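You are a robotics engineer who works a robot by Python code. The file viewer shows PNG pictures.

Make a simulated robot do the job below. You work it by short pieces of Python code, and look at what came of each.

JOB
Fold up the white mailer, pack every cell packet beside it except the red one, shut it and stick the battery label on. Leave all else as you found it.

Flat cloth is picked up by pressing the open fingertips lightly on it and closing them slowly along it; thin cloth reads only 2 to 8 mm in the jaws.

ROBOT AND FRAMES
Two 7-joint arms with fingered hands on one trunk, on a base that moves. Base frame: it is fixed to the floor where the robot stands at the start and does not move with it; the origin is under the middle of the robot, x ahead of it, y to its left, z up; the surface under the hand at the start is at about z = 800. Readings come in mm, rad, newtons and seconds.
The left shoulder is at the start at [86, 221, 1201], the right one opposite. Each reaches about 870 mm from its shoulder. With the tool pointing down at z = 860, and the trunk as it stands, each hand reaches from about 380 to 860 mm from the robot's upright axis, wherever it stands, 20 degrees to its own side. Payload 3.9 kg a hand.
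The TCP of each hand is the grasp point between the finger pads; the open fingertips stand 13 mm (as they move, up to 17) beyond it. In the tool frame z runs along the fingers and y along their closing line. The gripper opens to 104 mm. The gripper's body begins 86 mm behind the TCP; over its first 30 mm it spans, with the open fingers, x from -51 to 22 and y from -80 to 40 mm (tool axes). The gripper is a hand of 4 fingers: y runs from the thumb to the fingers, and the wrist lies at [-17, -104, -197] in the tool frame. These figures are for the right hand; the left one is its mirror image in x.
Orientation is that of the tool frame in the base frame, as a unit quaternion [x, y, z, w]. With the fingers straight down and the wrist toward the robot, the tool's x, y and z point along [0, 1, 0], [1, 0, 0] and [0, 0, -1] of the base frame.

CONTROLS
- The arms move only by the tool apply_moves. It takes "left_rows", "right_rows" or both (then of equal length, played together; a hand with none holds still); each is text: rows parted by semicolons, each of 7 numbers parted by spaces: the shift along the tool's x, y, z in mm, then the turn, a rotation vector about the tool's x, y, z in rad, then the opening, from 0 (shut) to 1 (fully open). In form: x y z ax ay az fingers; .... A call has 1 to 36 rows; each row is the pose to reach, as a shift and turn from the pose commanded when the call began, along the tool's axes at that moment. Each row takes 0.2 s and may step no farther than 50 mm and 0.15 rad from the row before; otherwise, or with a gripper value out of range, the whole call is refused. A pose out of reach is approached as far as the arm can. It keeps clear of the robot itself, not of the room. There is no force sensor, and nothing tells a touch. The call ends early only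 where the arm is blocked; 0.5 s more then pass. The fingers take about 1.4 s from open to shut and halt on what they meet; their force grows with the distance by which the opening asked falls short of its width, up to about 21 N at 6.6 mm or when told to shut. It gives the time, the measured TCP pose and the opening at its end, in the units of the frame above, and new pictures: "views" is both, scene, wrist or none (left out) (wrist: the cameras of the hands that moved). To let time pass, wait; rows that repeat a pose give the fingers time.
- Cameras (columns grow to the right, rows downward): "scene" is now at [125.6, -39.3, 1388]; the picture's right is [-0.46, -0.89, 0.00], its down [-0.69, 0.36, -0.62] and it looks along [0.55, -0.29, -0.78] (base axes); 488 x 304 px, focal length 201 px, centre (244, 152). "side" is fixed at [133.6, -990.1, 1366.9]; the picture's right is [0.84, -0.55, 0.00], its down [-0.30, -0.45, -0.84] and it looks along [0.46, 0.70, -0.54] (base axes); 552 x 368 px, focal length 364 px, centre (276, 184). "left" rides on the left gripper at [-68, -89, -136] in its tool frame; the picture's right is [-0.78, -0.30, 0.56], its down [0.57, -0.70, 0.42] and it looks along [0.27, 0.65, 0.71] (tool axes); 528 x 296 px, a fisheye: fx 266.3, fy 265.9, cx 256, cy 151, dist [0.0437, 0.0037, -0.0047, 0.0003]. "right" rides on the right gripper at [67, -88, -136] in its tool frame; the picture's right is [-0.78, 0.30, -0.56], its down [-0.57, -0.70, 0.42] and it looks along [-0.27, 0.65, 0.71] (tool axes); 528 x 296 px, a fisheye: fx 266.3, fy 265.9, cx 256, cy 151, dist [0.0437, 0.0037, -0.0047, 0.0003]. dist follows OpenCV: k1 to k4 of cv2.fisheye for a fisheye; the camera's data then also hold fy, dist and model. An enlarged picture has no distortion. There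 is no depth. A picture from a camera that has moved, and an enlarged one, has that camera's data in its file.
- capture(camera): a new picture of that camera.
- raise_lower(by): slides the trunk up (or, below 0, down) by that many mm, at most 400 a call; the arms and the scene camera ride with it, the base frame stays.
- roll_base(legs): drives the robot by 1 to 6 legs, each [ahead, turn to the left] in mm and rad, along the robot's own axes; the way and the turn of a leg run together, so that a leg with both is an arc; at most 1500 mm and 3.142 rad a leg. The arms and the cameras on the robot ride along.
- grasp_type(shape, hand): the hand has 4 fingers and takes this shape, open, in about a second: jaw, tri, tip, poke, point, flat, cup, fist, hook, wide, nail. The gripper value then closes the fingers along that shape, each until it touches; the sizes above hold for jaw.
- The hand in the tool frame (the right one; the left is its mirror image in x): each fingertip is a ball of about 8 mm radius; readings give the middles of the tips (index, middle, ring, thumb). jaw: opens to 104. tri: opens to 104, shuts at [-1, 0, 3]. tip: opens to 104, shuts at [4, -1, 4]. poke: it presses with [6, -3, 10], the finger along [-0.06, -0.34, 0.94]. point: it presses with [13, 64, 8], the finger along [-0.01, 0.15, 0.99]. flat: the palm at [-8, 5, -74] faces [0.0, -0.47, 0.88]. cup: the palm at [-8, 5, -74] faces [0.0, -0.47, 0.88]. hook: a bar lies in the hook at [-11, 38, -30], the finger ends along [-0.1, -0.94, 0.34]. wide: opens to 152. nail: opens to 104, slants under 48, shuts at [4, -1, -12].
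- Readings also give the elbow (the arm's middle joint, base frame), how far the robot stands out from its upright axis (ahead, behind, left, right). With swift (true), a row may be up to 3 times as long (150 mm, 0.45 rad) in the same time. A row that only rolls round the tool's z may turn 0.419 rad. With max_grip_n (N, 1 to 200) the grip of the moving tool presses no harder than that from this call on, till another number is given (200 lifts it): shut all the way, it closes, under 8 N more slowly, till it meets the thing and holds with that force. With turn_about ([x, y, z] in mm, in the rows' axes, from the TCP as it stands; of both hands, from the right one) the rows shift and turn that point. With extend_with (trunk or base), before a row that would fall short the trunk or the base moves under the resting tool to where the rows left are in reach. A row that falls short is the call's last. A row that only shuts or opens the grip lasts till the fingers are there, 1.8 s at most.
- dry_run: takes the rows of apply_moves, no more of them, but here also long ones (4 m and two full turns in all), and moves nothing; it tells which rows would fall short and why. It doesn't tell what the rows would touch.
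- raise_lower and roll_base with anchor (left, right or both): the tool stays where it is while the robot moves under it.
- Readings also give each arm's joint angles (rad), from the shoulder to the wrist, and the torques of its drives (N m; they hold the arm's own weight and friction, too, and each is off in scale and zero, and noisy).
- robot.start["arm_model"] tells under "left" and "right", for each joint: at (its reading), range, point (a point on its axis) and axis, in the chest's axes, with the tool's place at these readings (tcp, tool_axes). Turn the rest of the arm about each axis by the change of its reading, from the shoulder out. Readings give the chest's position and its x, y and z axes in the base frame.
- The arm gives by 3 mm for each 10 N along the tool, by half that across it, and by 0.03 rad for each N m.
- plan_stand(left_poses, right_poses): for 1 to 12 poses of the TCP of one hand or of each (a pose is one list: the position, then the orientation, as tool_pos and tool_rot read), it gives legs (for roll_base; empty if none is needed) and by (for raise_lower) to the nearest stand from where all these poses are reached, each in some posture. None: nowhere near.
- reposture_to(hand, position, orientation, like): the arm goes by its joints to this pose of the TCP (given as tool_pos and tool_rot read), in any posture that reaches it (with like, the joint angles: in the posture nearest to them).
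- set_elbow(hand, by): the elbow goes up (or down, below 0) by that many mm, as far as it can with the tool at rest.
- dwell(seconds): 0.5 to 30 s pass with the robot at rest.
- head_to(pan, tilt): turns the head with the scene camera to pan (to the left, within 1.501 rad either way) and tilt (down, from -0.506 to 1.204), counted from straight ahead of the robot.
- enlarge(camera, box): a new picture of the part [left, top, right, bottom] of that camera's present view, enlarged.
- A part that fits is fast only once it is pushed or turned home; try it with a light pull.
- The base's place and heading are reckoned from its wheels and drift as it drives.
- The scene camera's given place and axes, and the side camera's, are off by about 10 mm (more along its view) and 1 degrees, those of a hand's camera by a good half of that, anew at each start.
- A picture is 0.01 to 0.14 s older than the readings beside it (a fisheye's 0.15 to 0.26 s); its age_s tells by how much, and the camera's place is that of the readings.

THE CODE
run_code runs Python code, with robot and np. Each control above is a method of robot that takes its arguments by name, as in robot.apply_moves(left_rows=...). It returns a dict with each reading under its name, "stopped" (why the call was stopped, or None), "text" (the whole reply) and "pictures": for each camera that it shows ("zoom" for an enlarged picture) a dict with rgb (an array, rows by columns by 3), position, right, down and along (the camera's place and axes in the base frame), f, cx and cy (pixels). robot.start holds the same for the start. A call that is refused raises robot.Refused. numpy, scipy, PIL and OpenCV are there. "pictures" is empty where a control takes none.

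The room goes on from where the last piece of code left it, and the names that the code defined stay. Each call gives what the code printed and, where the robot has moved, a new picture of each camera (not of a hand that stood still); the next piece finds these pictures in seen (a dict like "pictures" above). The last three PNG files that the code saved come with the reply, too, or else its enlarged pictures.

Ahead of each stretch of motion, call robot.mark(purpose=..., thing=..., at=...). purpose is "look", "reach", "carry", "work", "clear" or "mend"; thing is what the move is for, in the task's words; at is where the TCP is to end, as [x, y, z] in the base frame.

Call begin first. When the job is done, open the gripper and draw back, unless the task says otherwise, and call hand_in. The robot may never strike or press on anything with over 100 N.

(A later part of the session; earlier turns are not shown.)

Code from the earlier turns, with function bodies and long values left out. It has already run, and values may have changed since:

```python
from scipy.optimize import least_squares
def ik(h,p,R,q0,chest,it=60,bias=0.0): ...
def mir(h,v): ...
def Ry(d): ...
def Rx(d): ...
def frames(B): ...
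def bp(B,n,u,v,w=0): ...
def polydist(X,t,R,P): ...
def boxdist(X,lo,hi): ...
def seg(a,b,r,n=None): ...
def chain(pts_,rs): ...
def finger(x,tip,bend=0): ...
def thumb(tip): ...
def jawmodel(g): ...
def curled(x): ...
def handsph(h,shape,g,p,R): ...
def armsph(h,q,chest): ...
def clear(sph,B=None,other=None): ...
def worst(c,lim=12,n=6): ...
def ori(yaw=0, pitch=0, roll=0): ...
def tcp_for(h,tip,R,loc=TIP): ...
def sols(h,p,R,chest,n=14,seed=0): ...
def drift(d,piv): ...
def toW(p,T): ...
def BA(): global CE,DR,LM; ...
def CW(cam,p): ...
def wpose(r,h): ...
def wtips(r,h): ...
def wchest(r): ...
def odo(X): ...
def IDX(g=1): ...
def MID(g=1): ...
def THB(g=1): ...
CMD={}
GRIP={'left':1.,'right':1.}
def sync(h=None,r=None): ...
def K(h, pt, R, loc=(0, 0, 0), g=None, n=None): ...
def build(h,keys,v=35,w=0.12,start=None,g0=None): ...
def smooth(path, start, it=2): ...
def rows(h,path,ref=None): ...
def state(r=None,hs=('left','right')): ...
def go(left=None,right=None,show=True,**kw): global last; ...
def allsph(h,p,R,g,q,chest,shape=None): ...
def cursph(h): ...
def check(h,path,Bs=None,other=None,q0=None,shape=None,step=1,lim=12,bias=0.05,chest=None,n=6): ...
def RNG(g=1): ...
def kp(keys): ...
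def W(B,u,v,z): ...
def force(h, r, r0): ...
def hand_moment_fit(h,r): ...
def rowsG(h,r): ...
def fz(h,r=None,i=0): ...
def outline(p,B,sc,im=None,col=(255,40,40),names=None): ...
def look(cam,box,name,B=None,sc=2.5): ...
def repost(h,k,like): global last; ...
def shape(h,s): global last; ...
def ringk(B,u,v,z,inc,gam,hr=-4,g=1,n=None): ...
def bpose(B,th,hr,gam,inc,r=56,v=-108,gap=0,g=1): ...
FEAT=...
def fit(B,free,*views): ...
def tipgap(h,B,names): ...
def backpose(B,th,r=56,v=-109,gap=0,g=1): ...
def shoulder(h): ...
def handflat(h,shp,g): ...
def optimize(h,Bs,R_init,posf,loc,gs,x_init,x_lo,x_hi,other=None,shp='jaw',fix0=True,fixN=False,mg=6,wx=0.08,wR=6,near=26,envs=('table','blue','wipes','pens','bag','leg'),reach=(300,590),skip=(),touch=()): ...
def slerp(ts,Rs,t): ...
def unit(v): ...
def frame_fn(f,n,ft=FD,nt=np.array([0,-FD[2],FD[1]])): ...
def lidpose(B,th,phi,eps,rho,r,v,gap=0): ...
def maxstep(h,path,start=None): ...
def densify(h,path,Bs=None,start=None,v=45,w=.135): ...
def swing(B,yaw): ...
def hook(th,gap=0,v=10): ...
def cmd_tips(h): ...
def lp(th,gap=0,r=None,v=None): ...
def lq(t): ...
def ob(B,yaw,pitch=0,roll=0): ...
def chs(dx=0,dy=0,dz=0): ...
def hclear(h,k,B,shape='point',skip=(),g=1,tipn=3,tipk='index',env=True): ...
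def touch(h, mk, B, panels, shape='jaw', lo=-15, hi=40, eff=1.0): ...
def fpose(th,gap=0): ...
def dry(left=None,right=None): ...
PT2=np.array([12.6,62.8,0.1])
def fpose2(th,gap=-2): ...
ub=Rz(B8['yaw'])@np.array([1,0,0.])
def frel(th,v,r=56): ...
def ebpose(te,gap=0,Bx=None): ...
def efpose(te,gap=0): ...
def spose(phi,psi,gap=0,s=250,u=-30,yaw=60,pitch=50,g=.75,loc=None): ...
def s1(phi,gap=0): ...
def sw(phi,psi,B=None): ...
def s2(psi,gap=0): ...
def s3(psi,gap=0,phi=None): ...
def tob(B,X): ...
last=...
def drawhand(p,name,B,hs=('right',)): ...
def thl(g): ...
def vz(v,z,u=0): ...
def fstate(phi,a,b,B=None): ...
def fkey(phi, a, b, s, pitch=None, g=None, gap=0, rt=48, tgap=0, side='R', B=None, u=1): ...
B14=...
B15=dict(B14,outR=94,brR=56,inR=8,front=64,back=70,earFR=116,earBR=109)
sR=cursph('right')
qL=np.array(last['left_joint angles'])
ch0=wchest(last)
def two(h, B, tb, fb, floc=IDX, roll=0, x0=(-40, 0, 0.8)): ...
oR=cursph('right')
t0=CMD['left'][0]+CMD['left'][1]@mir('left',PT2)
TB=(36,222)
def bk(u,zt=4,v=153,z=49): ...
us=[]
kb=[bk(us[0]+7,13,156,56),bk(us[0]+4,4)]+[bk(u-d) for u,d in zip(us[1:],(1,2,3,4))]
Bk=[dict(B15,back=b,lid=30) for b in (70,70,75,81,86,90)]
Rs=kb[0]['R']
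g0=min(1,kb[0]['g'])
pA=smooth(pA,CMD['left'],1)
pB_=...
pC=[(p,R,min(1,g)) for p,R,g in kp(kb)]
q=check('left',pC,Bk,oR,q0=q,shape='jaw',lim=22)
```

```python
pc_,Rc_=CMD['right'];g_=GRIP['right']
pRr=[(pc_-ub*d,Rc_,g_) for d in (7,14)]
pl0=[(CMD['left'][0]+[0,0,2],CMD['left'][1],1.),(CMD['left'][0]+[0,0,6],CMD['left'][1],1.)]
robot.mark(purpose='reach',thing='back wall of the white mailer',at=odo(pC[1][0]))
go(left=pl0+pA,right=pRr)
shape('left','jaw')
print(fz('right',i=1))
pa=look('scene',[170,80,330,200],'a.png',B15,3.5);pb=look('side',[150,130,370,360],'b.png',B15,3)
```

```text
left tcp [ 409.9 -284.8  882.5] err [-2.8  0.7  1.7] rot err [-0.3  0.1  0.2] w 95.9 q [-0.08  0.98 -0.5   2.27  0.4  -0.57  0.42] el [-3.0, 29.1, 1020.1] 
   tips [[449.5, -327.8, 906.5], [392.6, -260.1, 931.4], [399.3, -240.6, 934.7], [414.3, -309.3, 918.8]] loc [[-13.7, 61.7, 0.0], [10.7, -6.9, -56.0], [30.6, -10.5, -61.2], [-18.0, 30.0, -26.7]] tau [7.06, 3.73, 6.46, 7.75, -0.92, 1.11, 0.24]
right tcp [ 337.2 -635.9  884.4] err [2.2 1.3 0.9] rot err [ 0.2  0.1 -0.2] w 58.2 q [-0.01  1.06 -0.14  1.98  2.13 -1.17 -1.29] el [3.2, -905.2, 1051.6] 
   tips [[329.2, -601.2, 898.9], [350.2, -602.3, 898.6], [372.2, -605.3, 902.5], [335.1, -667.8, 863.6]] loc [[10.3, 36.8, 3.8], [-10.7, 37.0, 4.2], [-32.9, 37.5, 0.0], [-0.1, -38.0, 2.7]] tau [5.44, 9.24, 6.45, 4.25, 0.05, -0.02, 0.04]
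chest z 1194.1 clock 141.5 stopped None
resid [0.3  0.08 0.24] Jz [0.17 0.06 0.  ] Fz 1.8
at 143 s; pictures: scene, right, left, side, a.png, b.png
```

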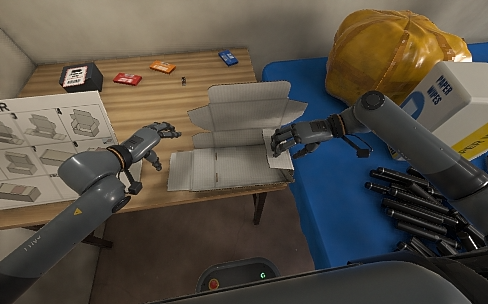

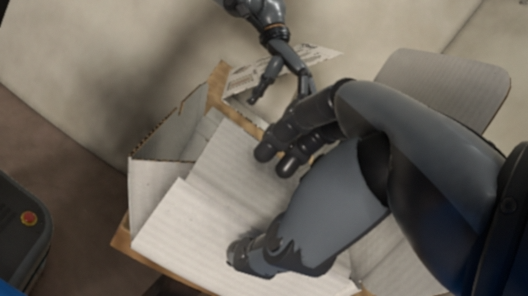

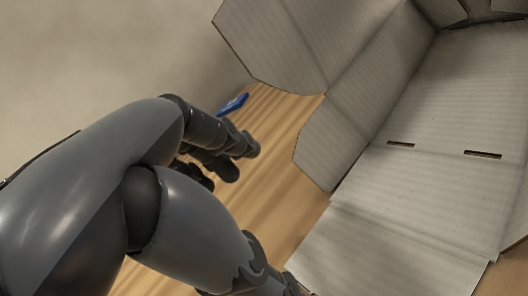

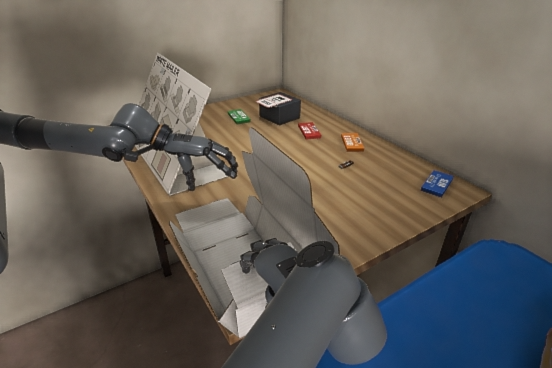

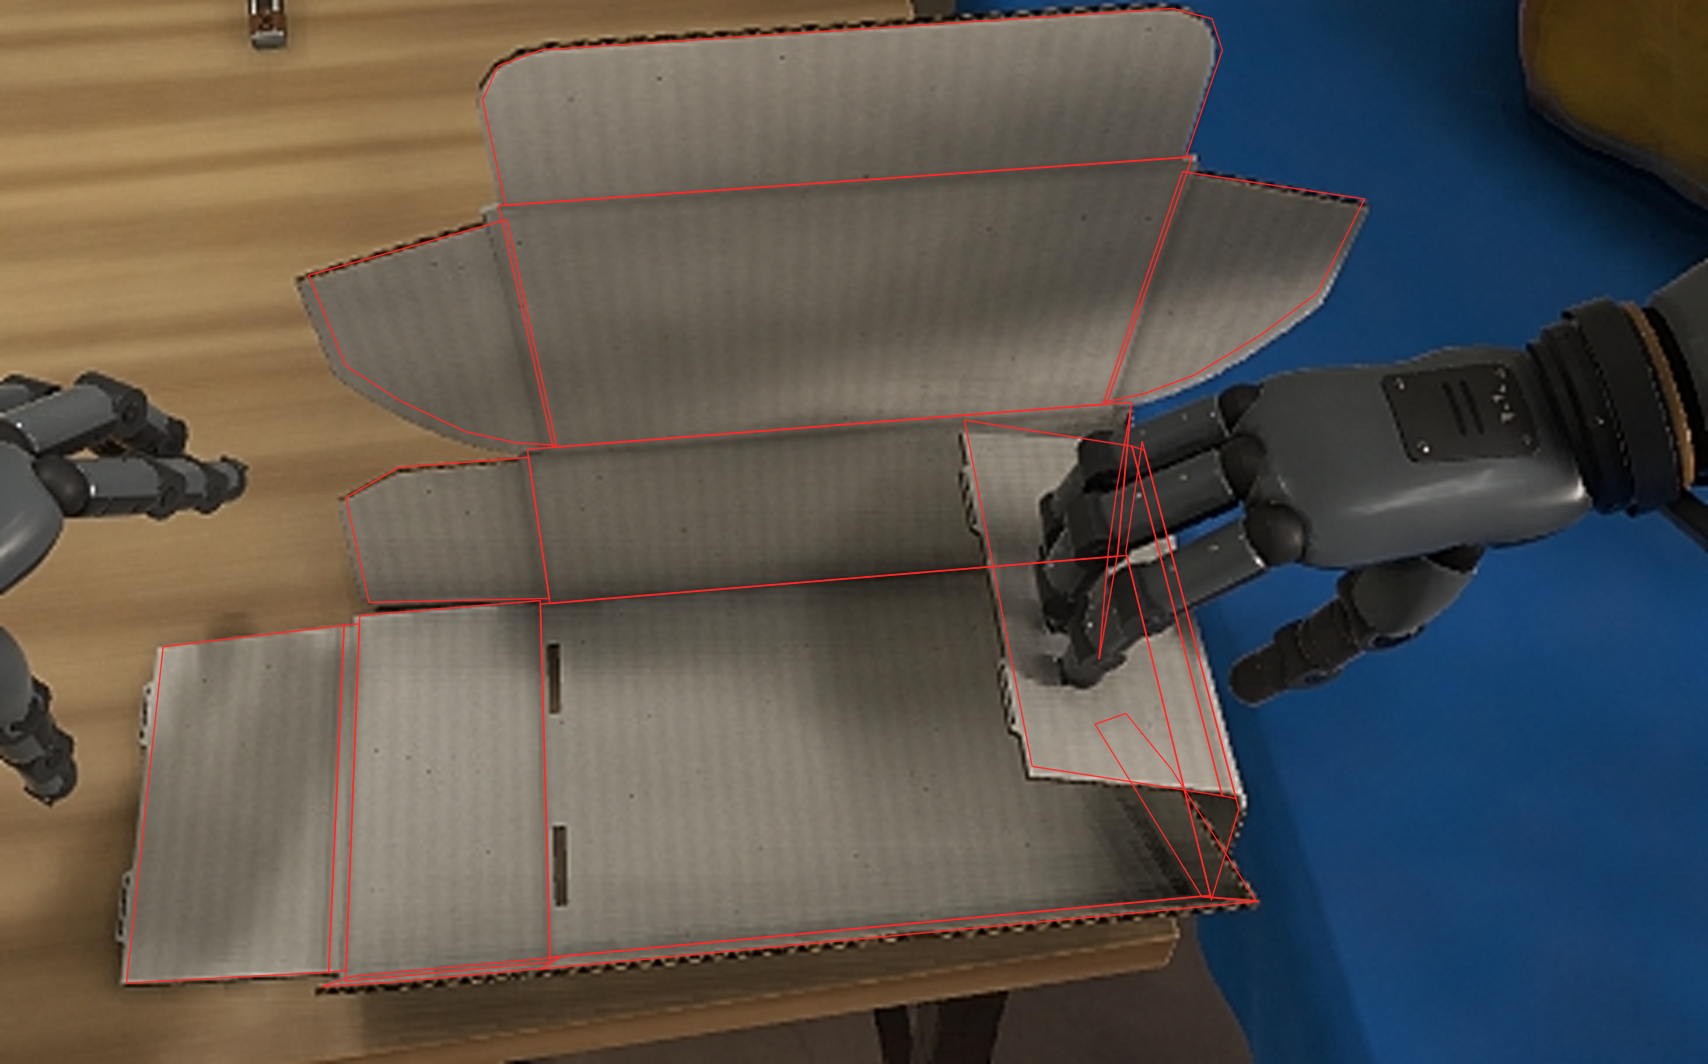

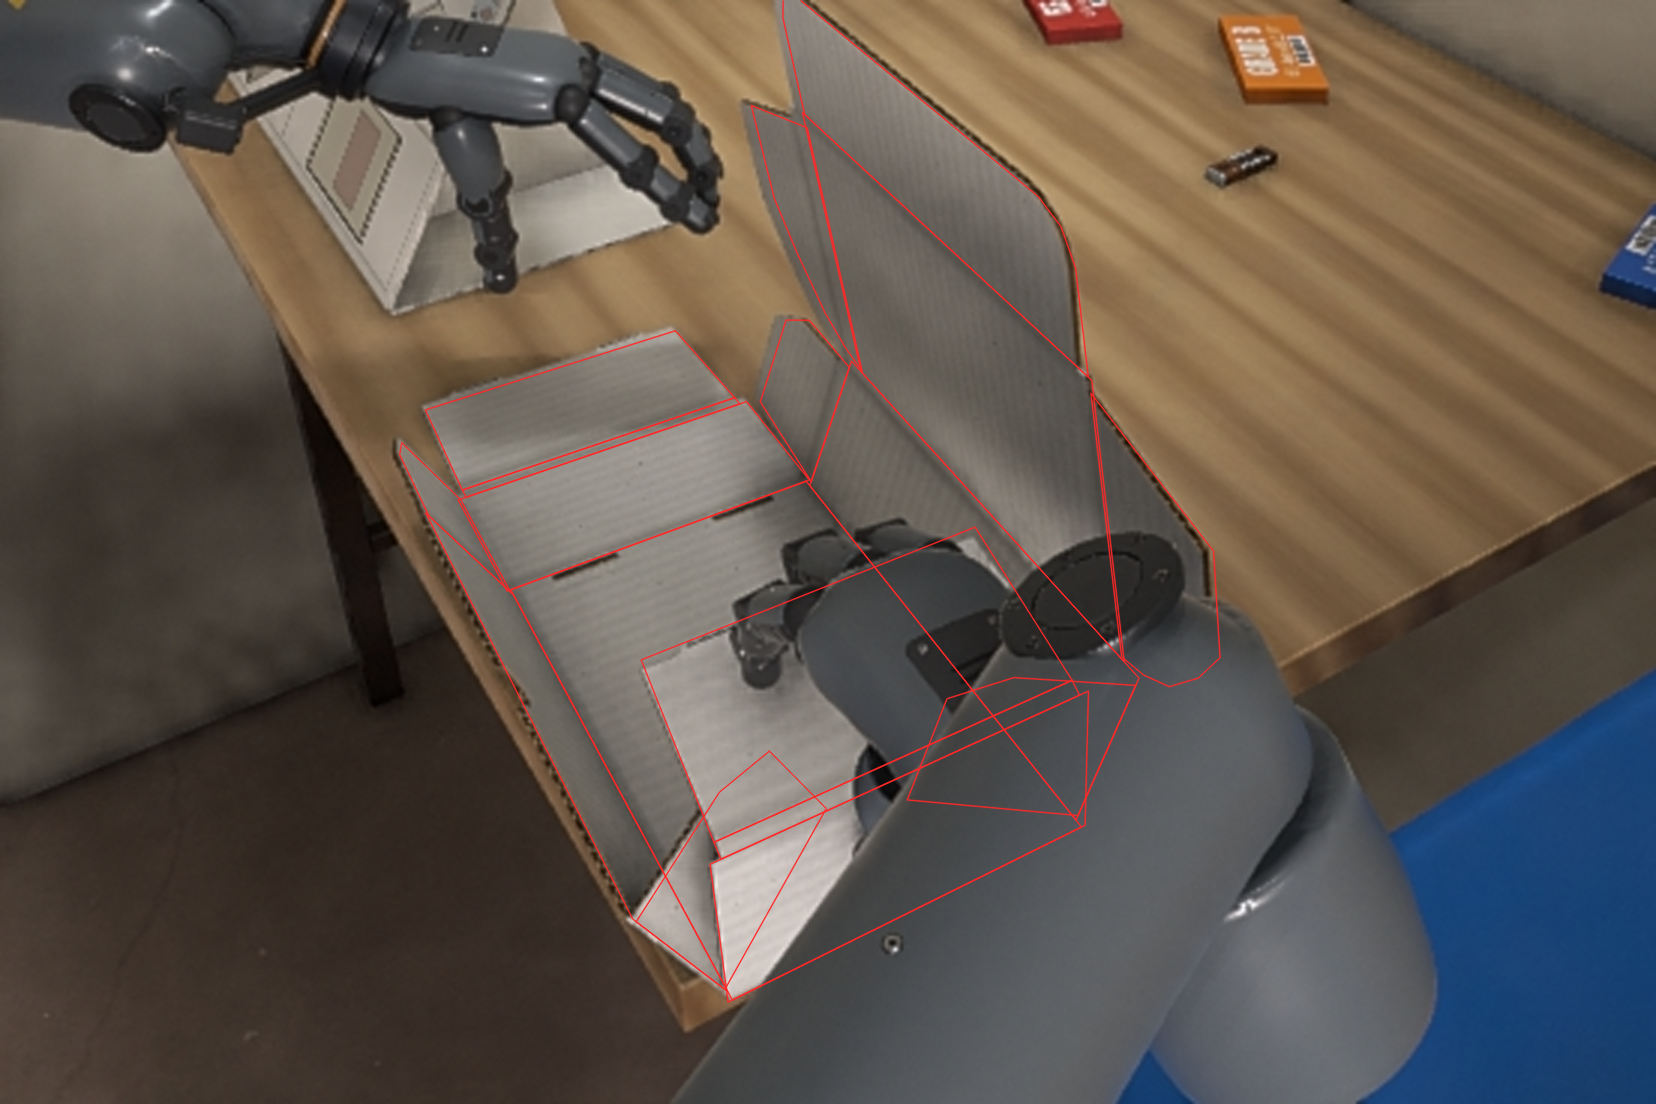

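```python
robot.mark(purpose='work',thing='back wall of the white mailer',at=odo(pC[-1][0]))
go(left=pB_+pC)
print(fz('right',i=1),fz('left',i=3));print(tob(B15,wtips(last,'left')).round(1))
Bt=dict(B15,back=88,earBR=92)
pa=look('scene',[170,80,330,200],'a.png',Bt,3.5);pb=look('side',[150,130,370,360],'b.png',Bt,3);pc=look('left',[300,0,528,150],'c.png',Bt,3)
```

```text
left tcp [ 442.5 -348.2  828.6] err [-1.9 -0.5 -0. ] rot err [-0.2 -0.1  0.5] w 48.6 q [ 0.2   0.95 -0.8   2.    0.57 -0.26  0.23] el [67.6, 11.7, 1016.4] 
   tips [[455.8, -376.7, 840.2], [475.3, -366.4, 843.6], [490.6, -351.2, 847.9], [428.4, -333.3, 812.7]] loc [[-9.7, 31.8, 4.2], [11.5, 38.5, 3.9], [33.1, 40.0, -0.2], [-0.1, -25.7, 4.1]] tau [7.44, 4.37, 4.94, 5.76, -0.51, 0.26, 0.21]
chest z 1194.0 clock 145.0 stopped None
resid [ 0.38 -0.25  0.22] Jz [0.17 0.06 0.  ] Fz 1.6 resid [-0.18  0.65  0.1 ] Jz [-0.05  0.16  0.02] Fz 4.0
[[ 80.3 164.   40.2]
 [ 99.  175.4  43.6]
 [113.4 191.6  47.9]
 [ 50.2 205.6  12.7]]
at 146 s; pictures: scene, left, side, a.png, b.png, c.png
```

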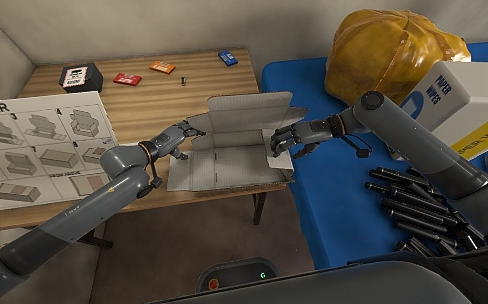

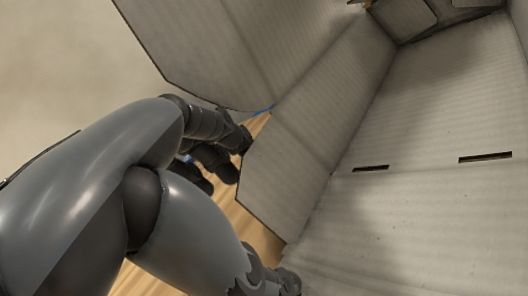

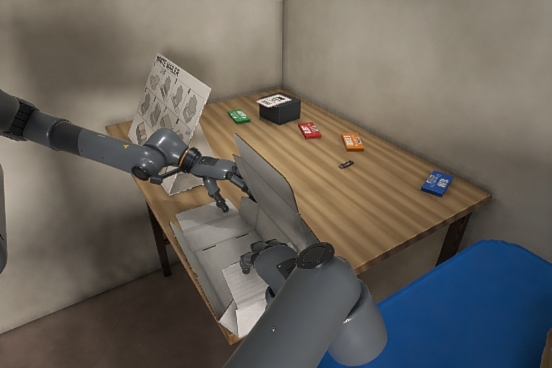

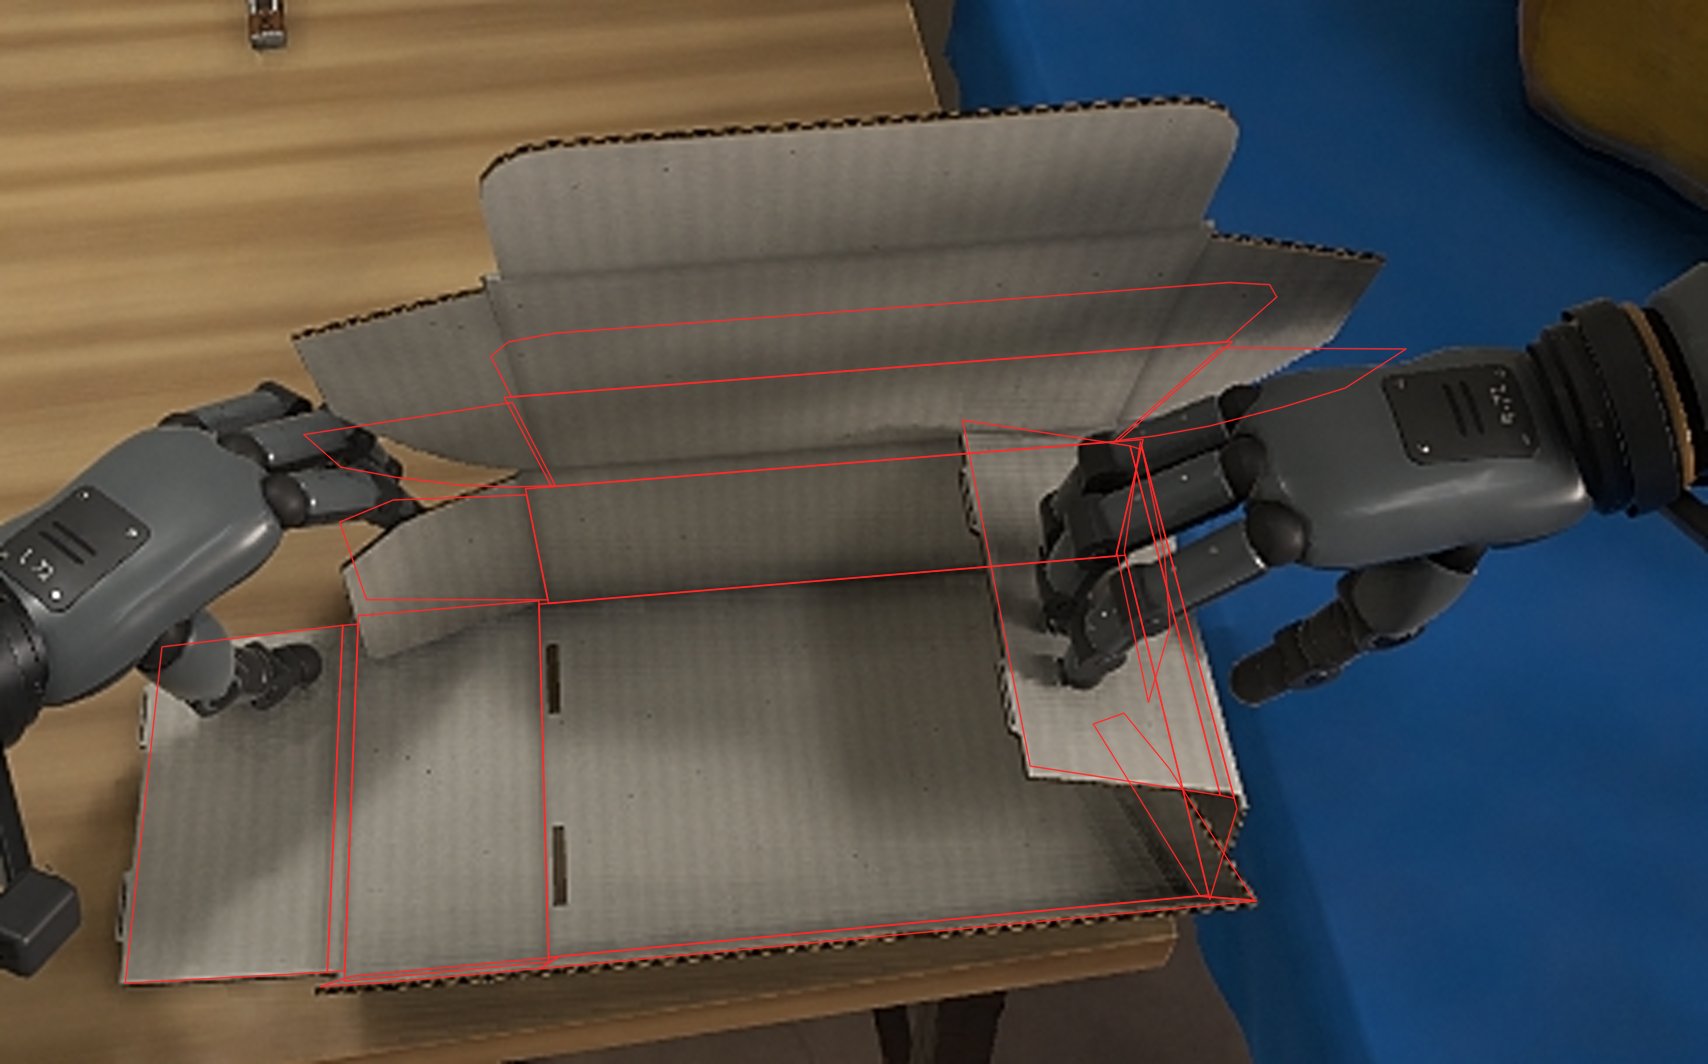

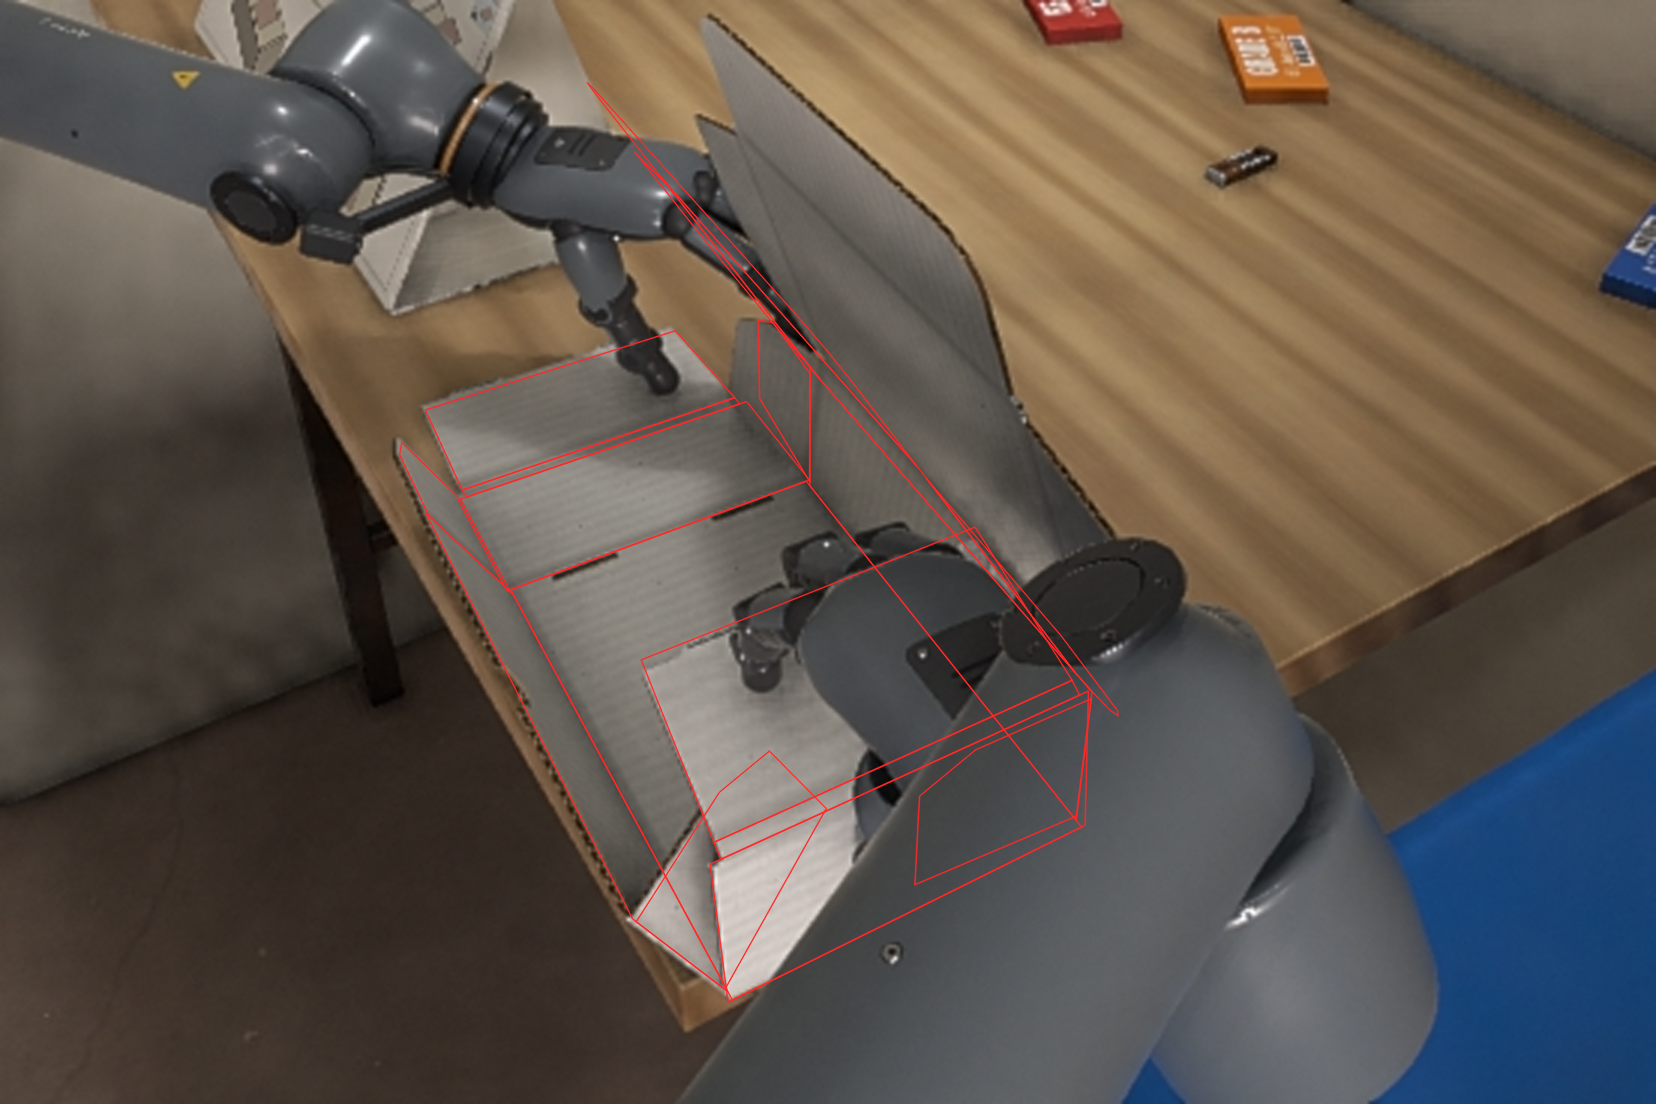

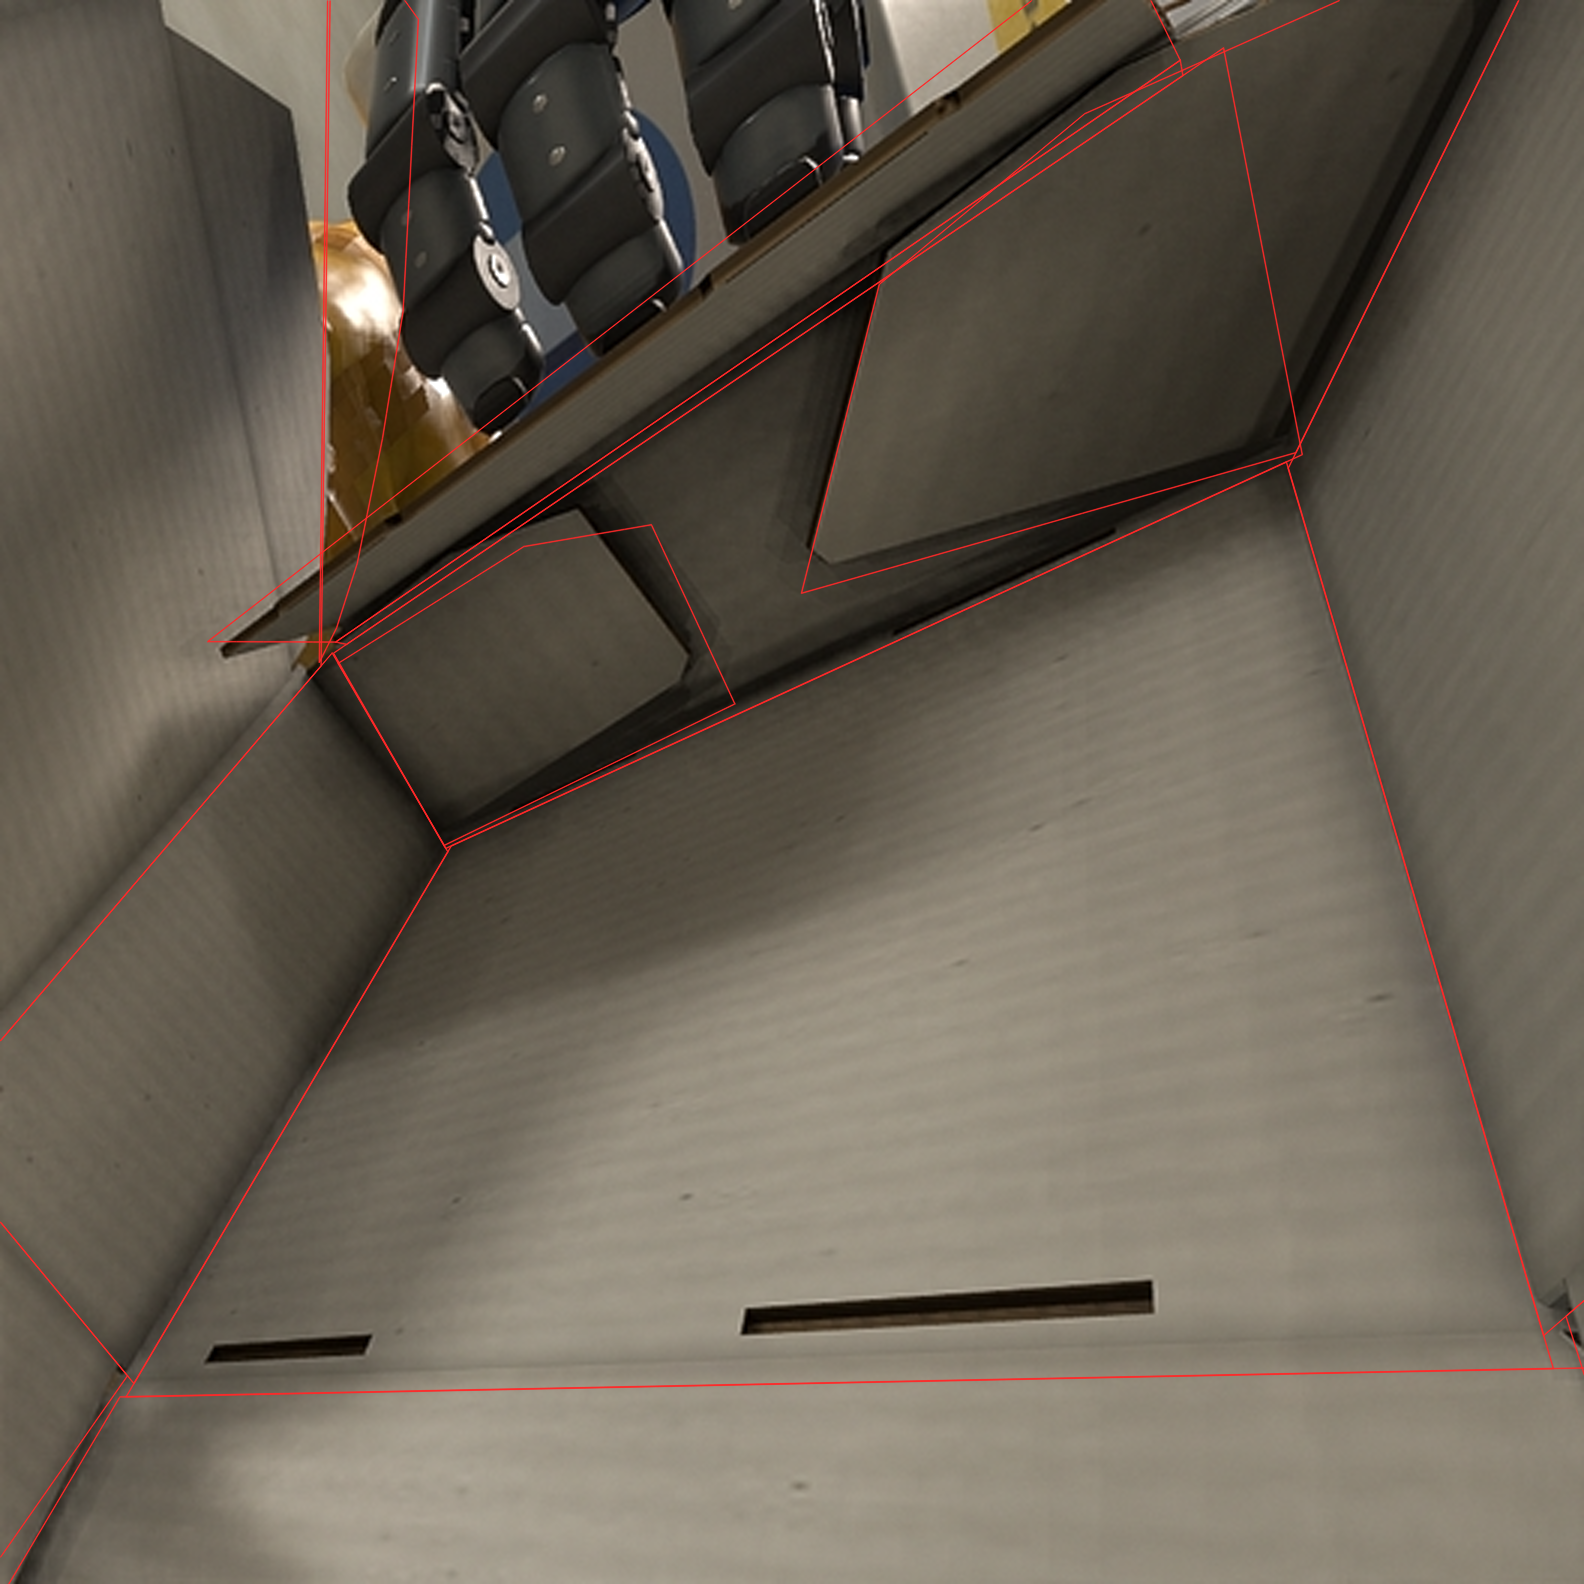

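```python
FEAT['earBRlow']=('earBR',80,-186.5);FEAT['earFRlow']=('earFR',-80,-186.5);FEAT['earBLlow']=('earBL',80,186.5);FEAT['earFLlow']=('earFL',-80,186.5)
B16=fit(dict(B15,back=81,earBL=20,earBR=100),['back','lid','earBL','earBR','earFR','front','outR','brR'],(pa,{'dustL':(293,338),'dustR':(1385,260),'backL':(520,472),'earBL':(344,568),'inRF':(1028,776),'inRB':(962,435),'outRF':(1245,802),'frontR':(1256,903)}),(pb,{'dustL':(696,116),'earBL':(738,321)}),(pc,{'earBR':(581,508),'backR':(300,668),'earFR':(888,248),'inRB':(222,652)}))
pa=look('scene',[170,80,330,200],'a.png',B16,3.5);drawhand(pa,'a.png',B16,('left','right'))
pc=look('left',[100,40,400,296],'c.png',B16,3);drawhand(pc,'c.png',B16,('left',))
print(GRIP,[round(p[2],3) for p in pB_+pC])
print(last['text'])
```

```text
{'back': 78.3, 'lid': 29.1, 'earBL': 16.6, 'earBR': 90.6, 'earFR': 110.3, 'front': 61.5, 'outR': 91.7, 'brR': 62.9} rms px 5.4 [('earBL', [-1.0, -11.0]), ('frontR', [6.0, 5.0]), ('earBL', [-13.0, 6.0]), ('backR', [2.0, 12.0]), ('inRB', [-1.0, 11.0])]
{'left': 0.8015985775703053, 'right': np.float64(0.5683980654273455)} [0.993, 0.985, 0.985, 0.985, 0.985, 0.987, 0.919, 0.874, 0.835, 0.802]
clock: 145.0
left_tool_pos: [450.0, -347.4, 828.6]
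left_tool_rot: [0.903, 0.35, 0.089, 0.231]
left_gripper_width: 48.6
left_shape: jaw
left_fingertips: [[-9.7, 31.8, 4.2], [11.5, 38.5, 3.9], [33.1, 40.0, -0.2], [-0.1, -25.7, 4.1]]
left_joint angles: [0.202, 0.948, -0.805, 1.997, 0.567, -0.26, 0.232]
left_joint torques: [7.44, 4.37, 4.94, 5.76, -0.51, 0.26, 0.21]
left_elbow: [67.6, 11.7, 1016.4]
right_tool_pos: [341.0, -633.6, 884.9]
right_tool_rot: [0.037, 0.968, 0.25, 0.009]
right_gripper_width: 57.7
right_shape: jaw
right_fingertips: [[10.3, 36.8, 3.8], [-10.7, 37.0, 4.2], [-32.9, 37.5, 0.0], [-0.1, -38.0, 2.7]]
right_joint angles: [-0.01, 1.065, -0.138, 1.977, 2.126, -1.175, -1.293]
right_joint torques: [6.68, 8.28, 6.32, 4.12, 0.1, 0.36, 0.09]
right_elbow: [5.5, -905.6, 1053.3]
left joints allow a turn about the tool's z of: [5.061, -1.222]
trunk travel left (down, up): [-647.0, 293.0]
robot x, y, heading: [-86.3, -428.5, -0.017]
stands out: [598.0, 235.0, 521.0, 552.0]
chest position: [-85.9, -429.5, 1194.0]
chest axes: [[0.9998, -0.0177, 0.0004], [0.0177, 0.9998, 0.0001], [-0.0004, -0.0001, 1.0]]
head pan, tilt: [-0.152, 1.002]
at 146 s; pictures: a.png, c.png
```

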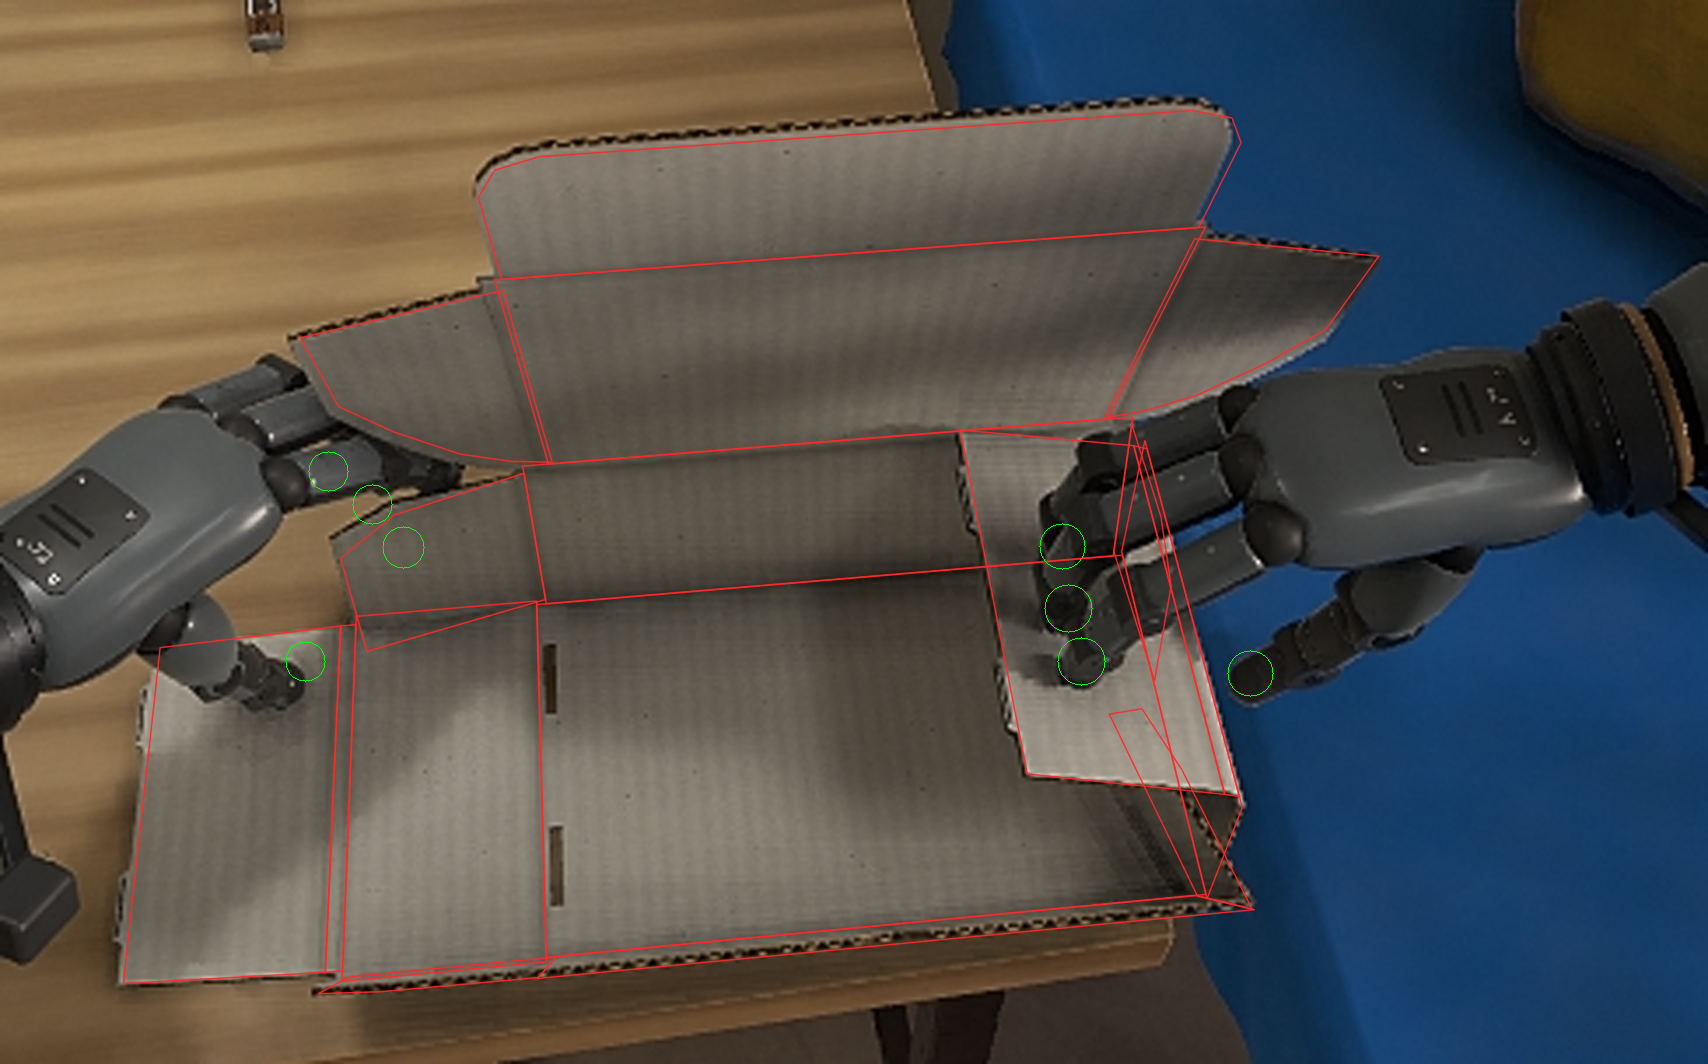

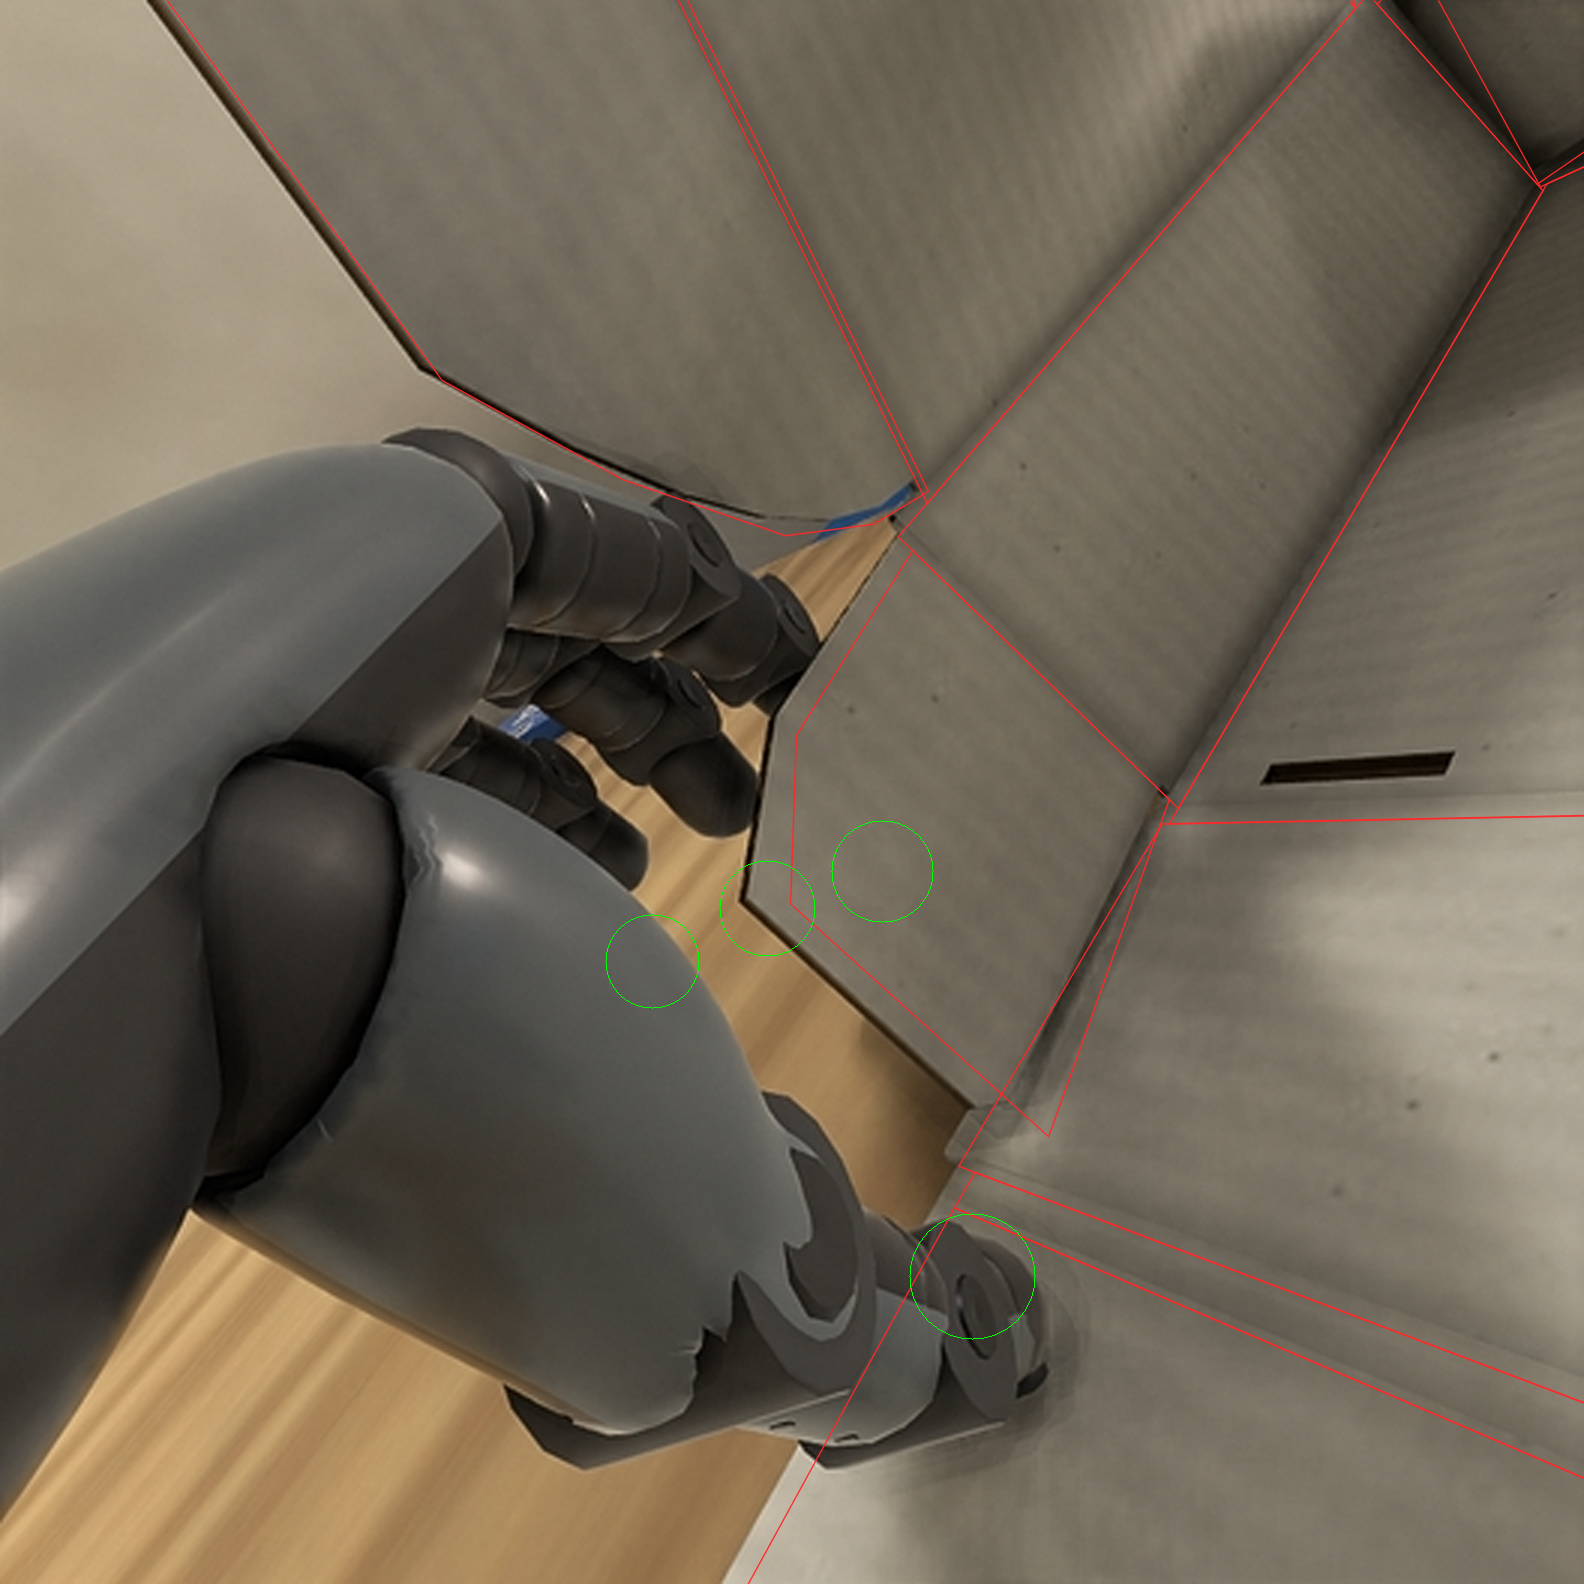

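```python
B16=dict(B16,earBL=8,earBR=95,earFR=114,front=63,outR=93,brR=60,inR=8,back=79)
pc_,Rc_=CMD['left'];g_=GRIP['left'];T=pc_+Rc_@mir('left',THB(g_))
for dy,dp,dr in ((0,0,0),(-8,0,0),(-8,-4,0),(-8,-4,-15),(-8,-4,15),(-14,-5,15),(-14,-5,25)):
    R=ob(B15,-43.87+dy,28.42+dp,dr);k=K('left',T,R,THB(g_),g=g_)
    s=handsph('left','jaw',g_,k['p'],k['R'])
    print(dy,dp,dr,tob(B15,[k['p']+R@mir('left',l(g_)) for l in (IDX,MID,RNG)]).round().tolist(),[worst({a:b for a,b in clear(s,dict(B16,back=bb)).items() if a[0]!='thumb'},10,4) for bb in (79,87)])
```

```text
0 0 0 [[92.0, 153.0, 49.0], [107.0, 169.0, 49.0], [122.0, 187.0, 52.0]] ['index/earBL:-5', 'index/earBL:2']
-8 0 0 [[82.0, 146.0, 49.0], [99.0, 159.0, 49.0], [116.0, 175.0, 52.0]] ['index/earBL:-9 mid/earBL:3', 'index/earBL:-6 index/dustL:9']
-8 -4 0 [[84.0, 144.0, 43.0], [101.0, 157.0, 43.0], [118.0, 172.0, 46.0]] ['index/earBL:-10 mid/earBL:4 index/dustL:10', 'index/earBL:-6 index/dustL:9']
-8 -4 -15 [[60.0, 132.0, 40.0], [80.0, 141.0, 42.0], [100.0, 152.0, 48.0]] ['mid/earBL:-9 ring/earBL:4 index/earBL:10', 'mid/earBL:-10 index/earBL:5 mid/dustL:7']
-8 -4 15 [[104.0, 160.0, 43.0], [117.0, 177.0, 40.0], [131.0, 196.0, 41.0]] ['index/earBL:7', '']
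-14 -5 15 [[97.0, 153.0, 41.0], [112.0, 168.0, 38.0], [128.0, 186.0, 39.0]] ['index/earBL:1', 'index/earBL:9']
-14 -5 25 [[109.0, 165.0, 39.0], [122.0, 183.0, 35.0], [134.0, 202.0, 35.0]] ['', '']
at 146 s; pictures: none, as the robot has not moved
```

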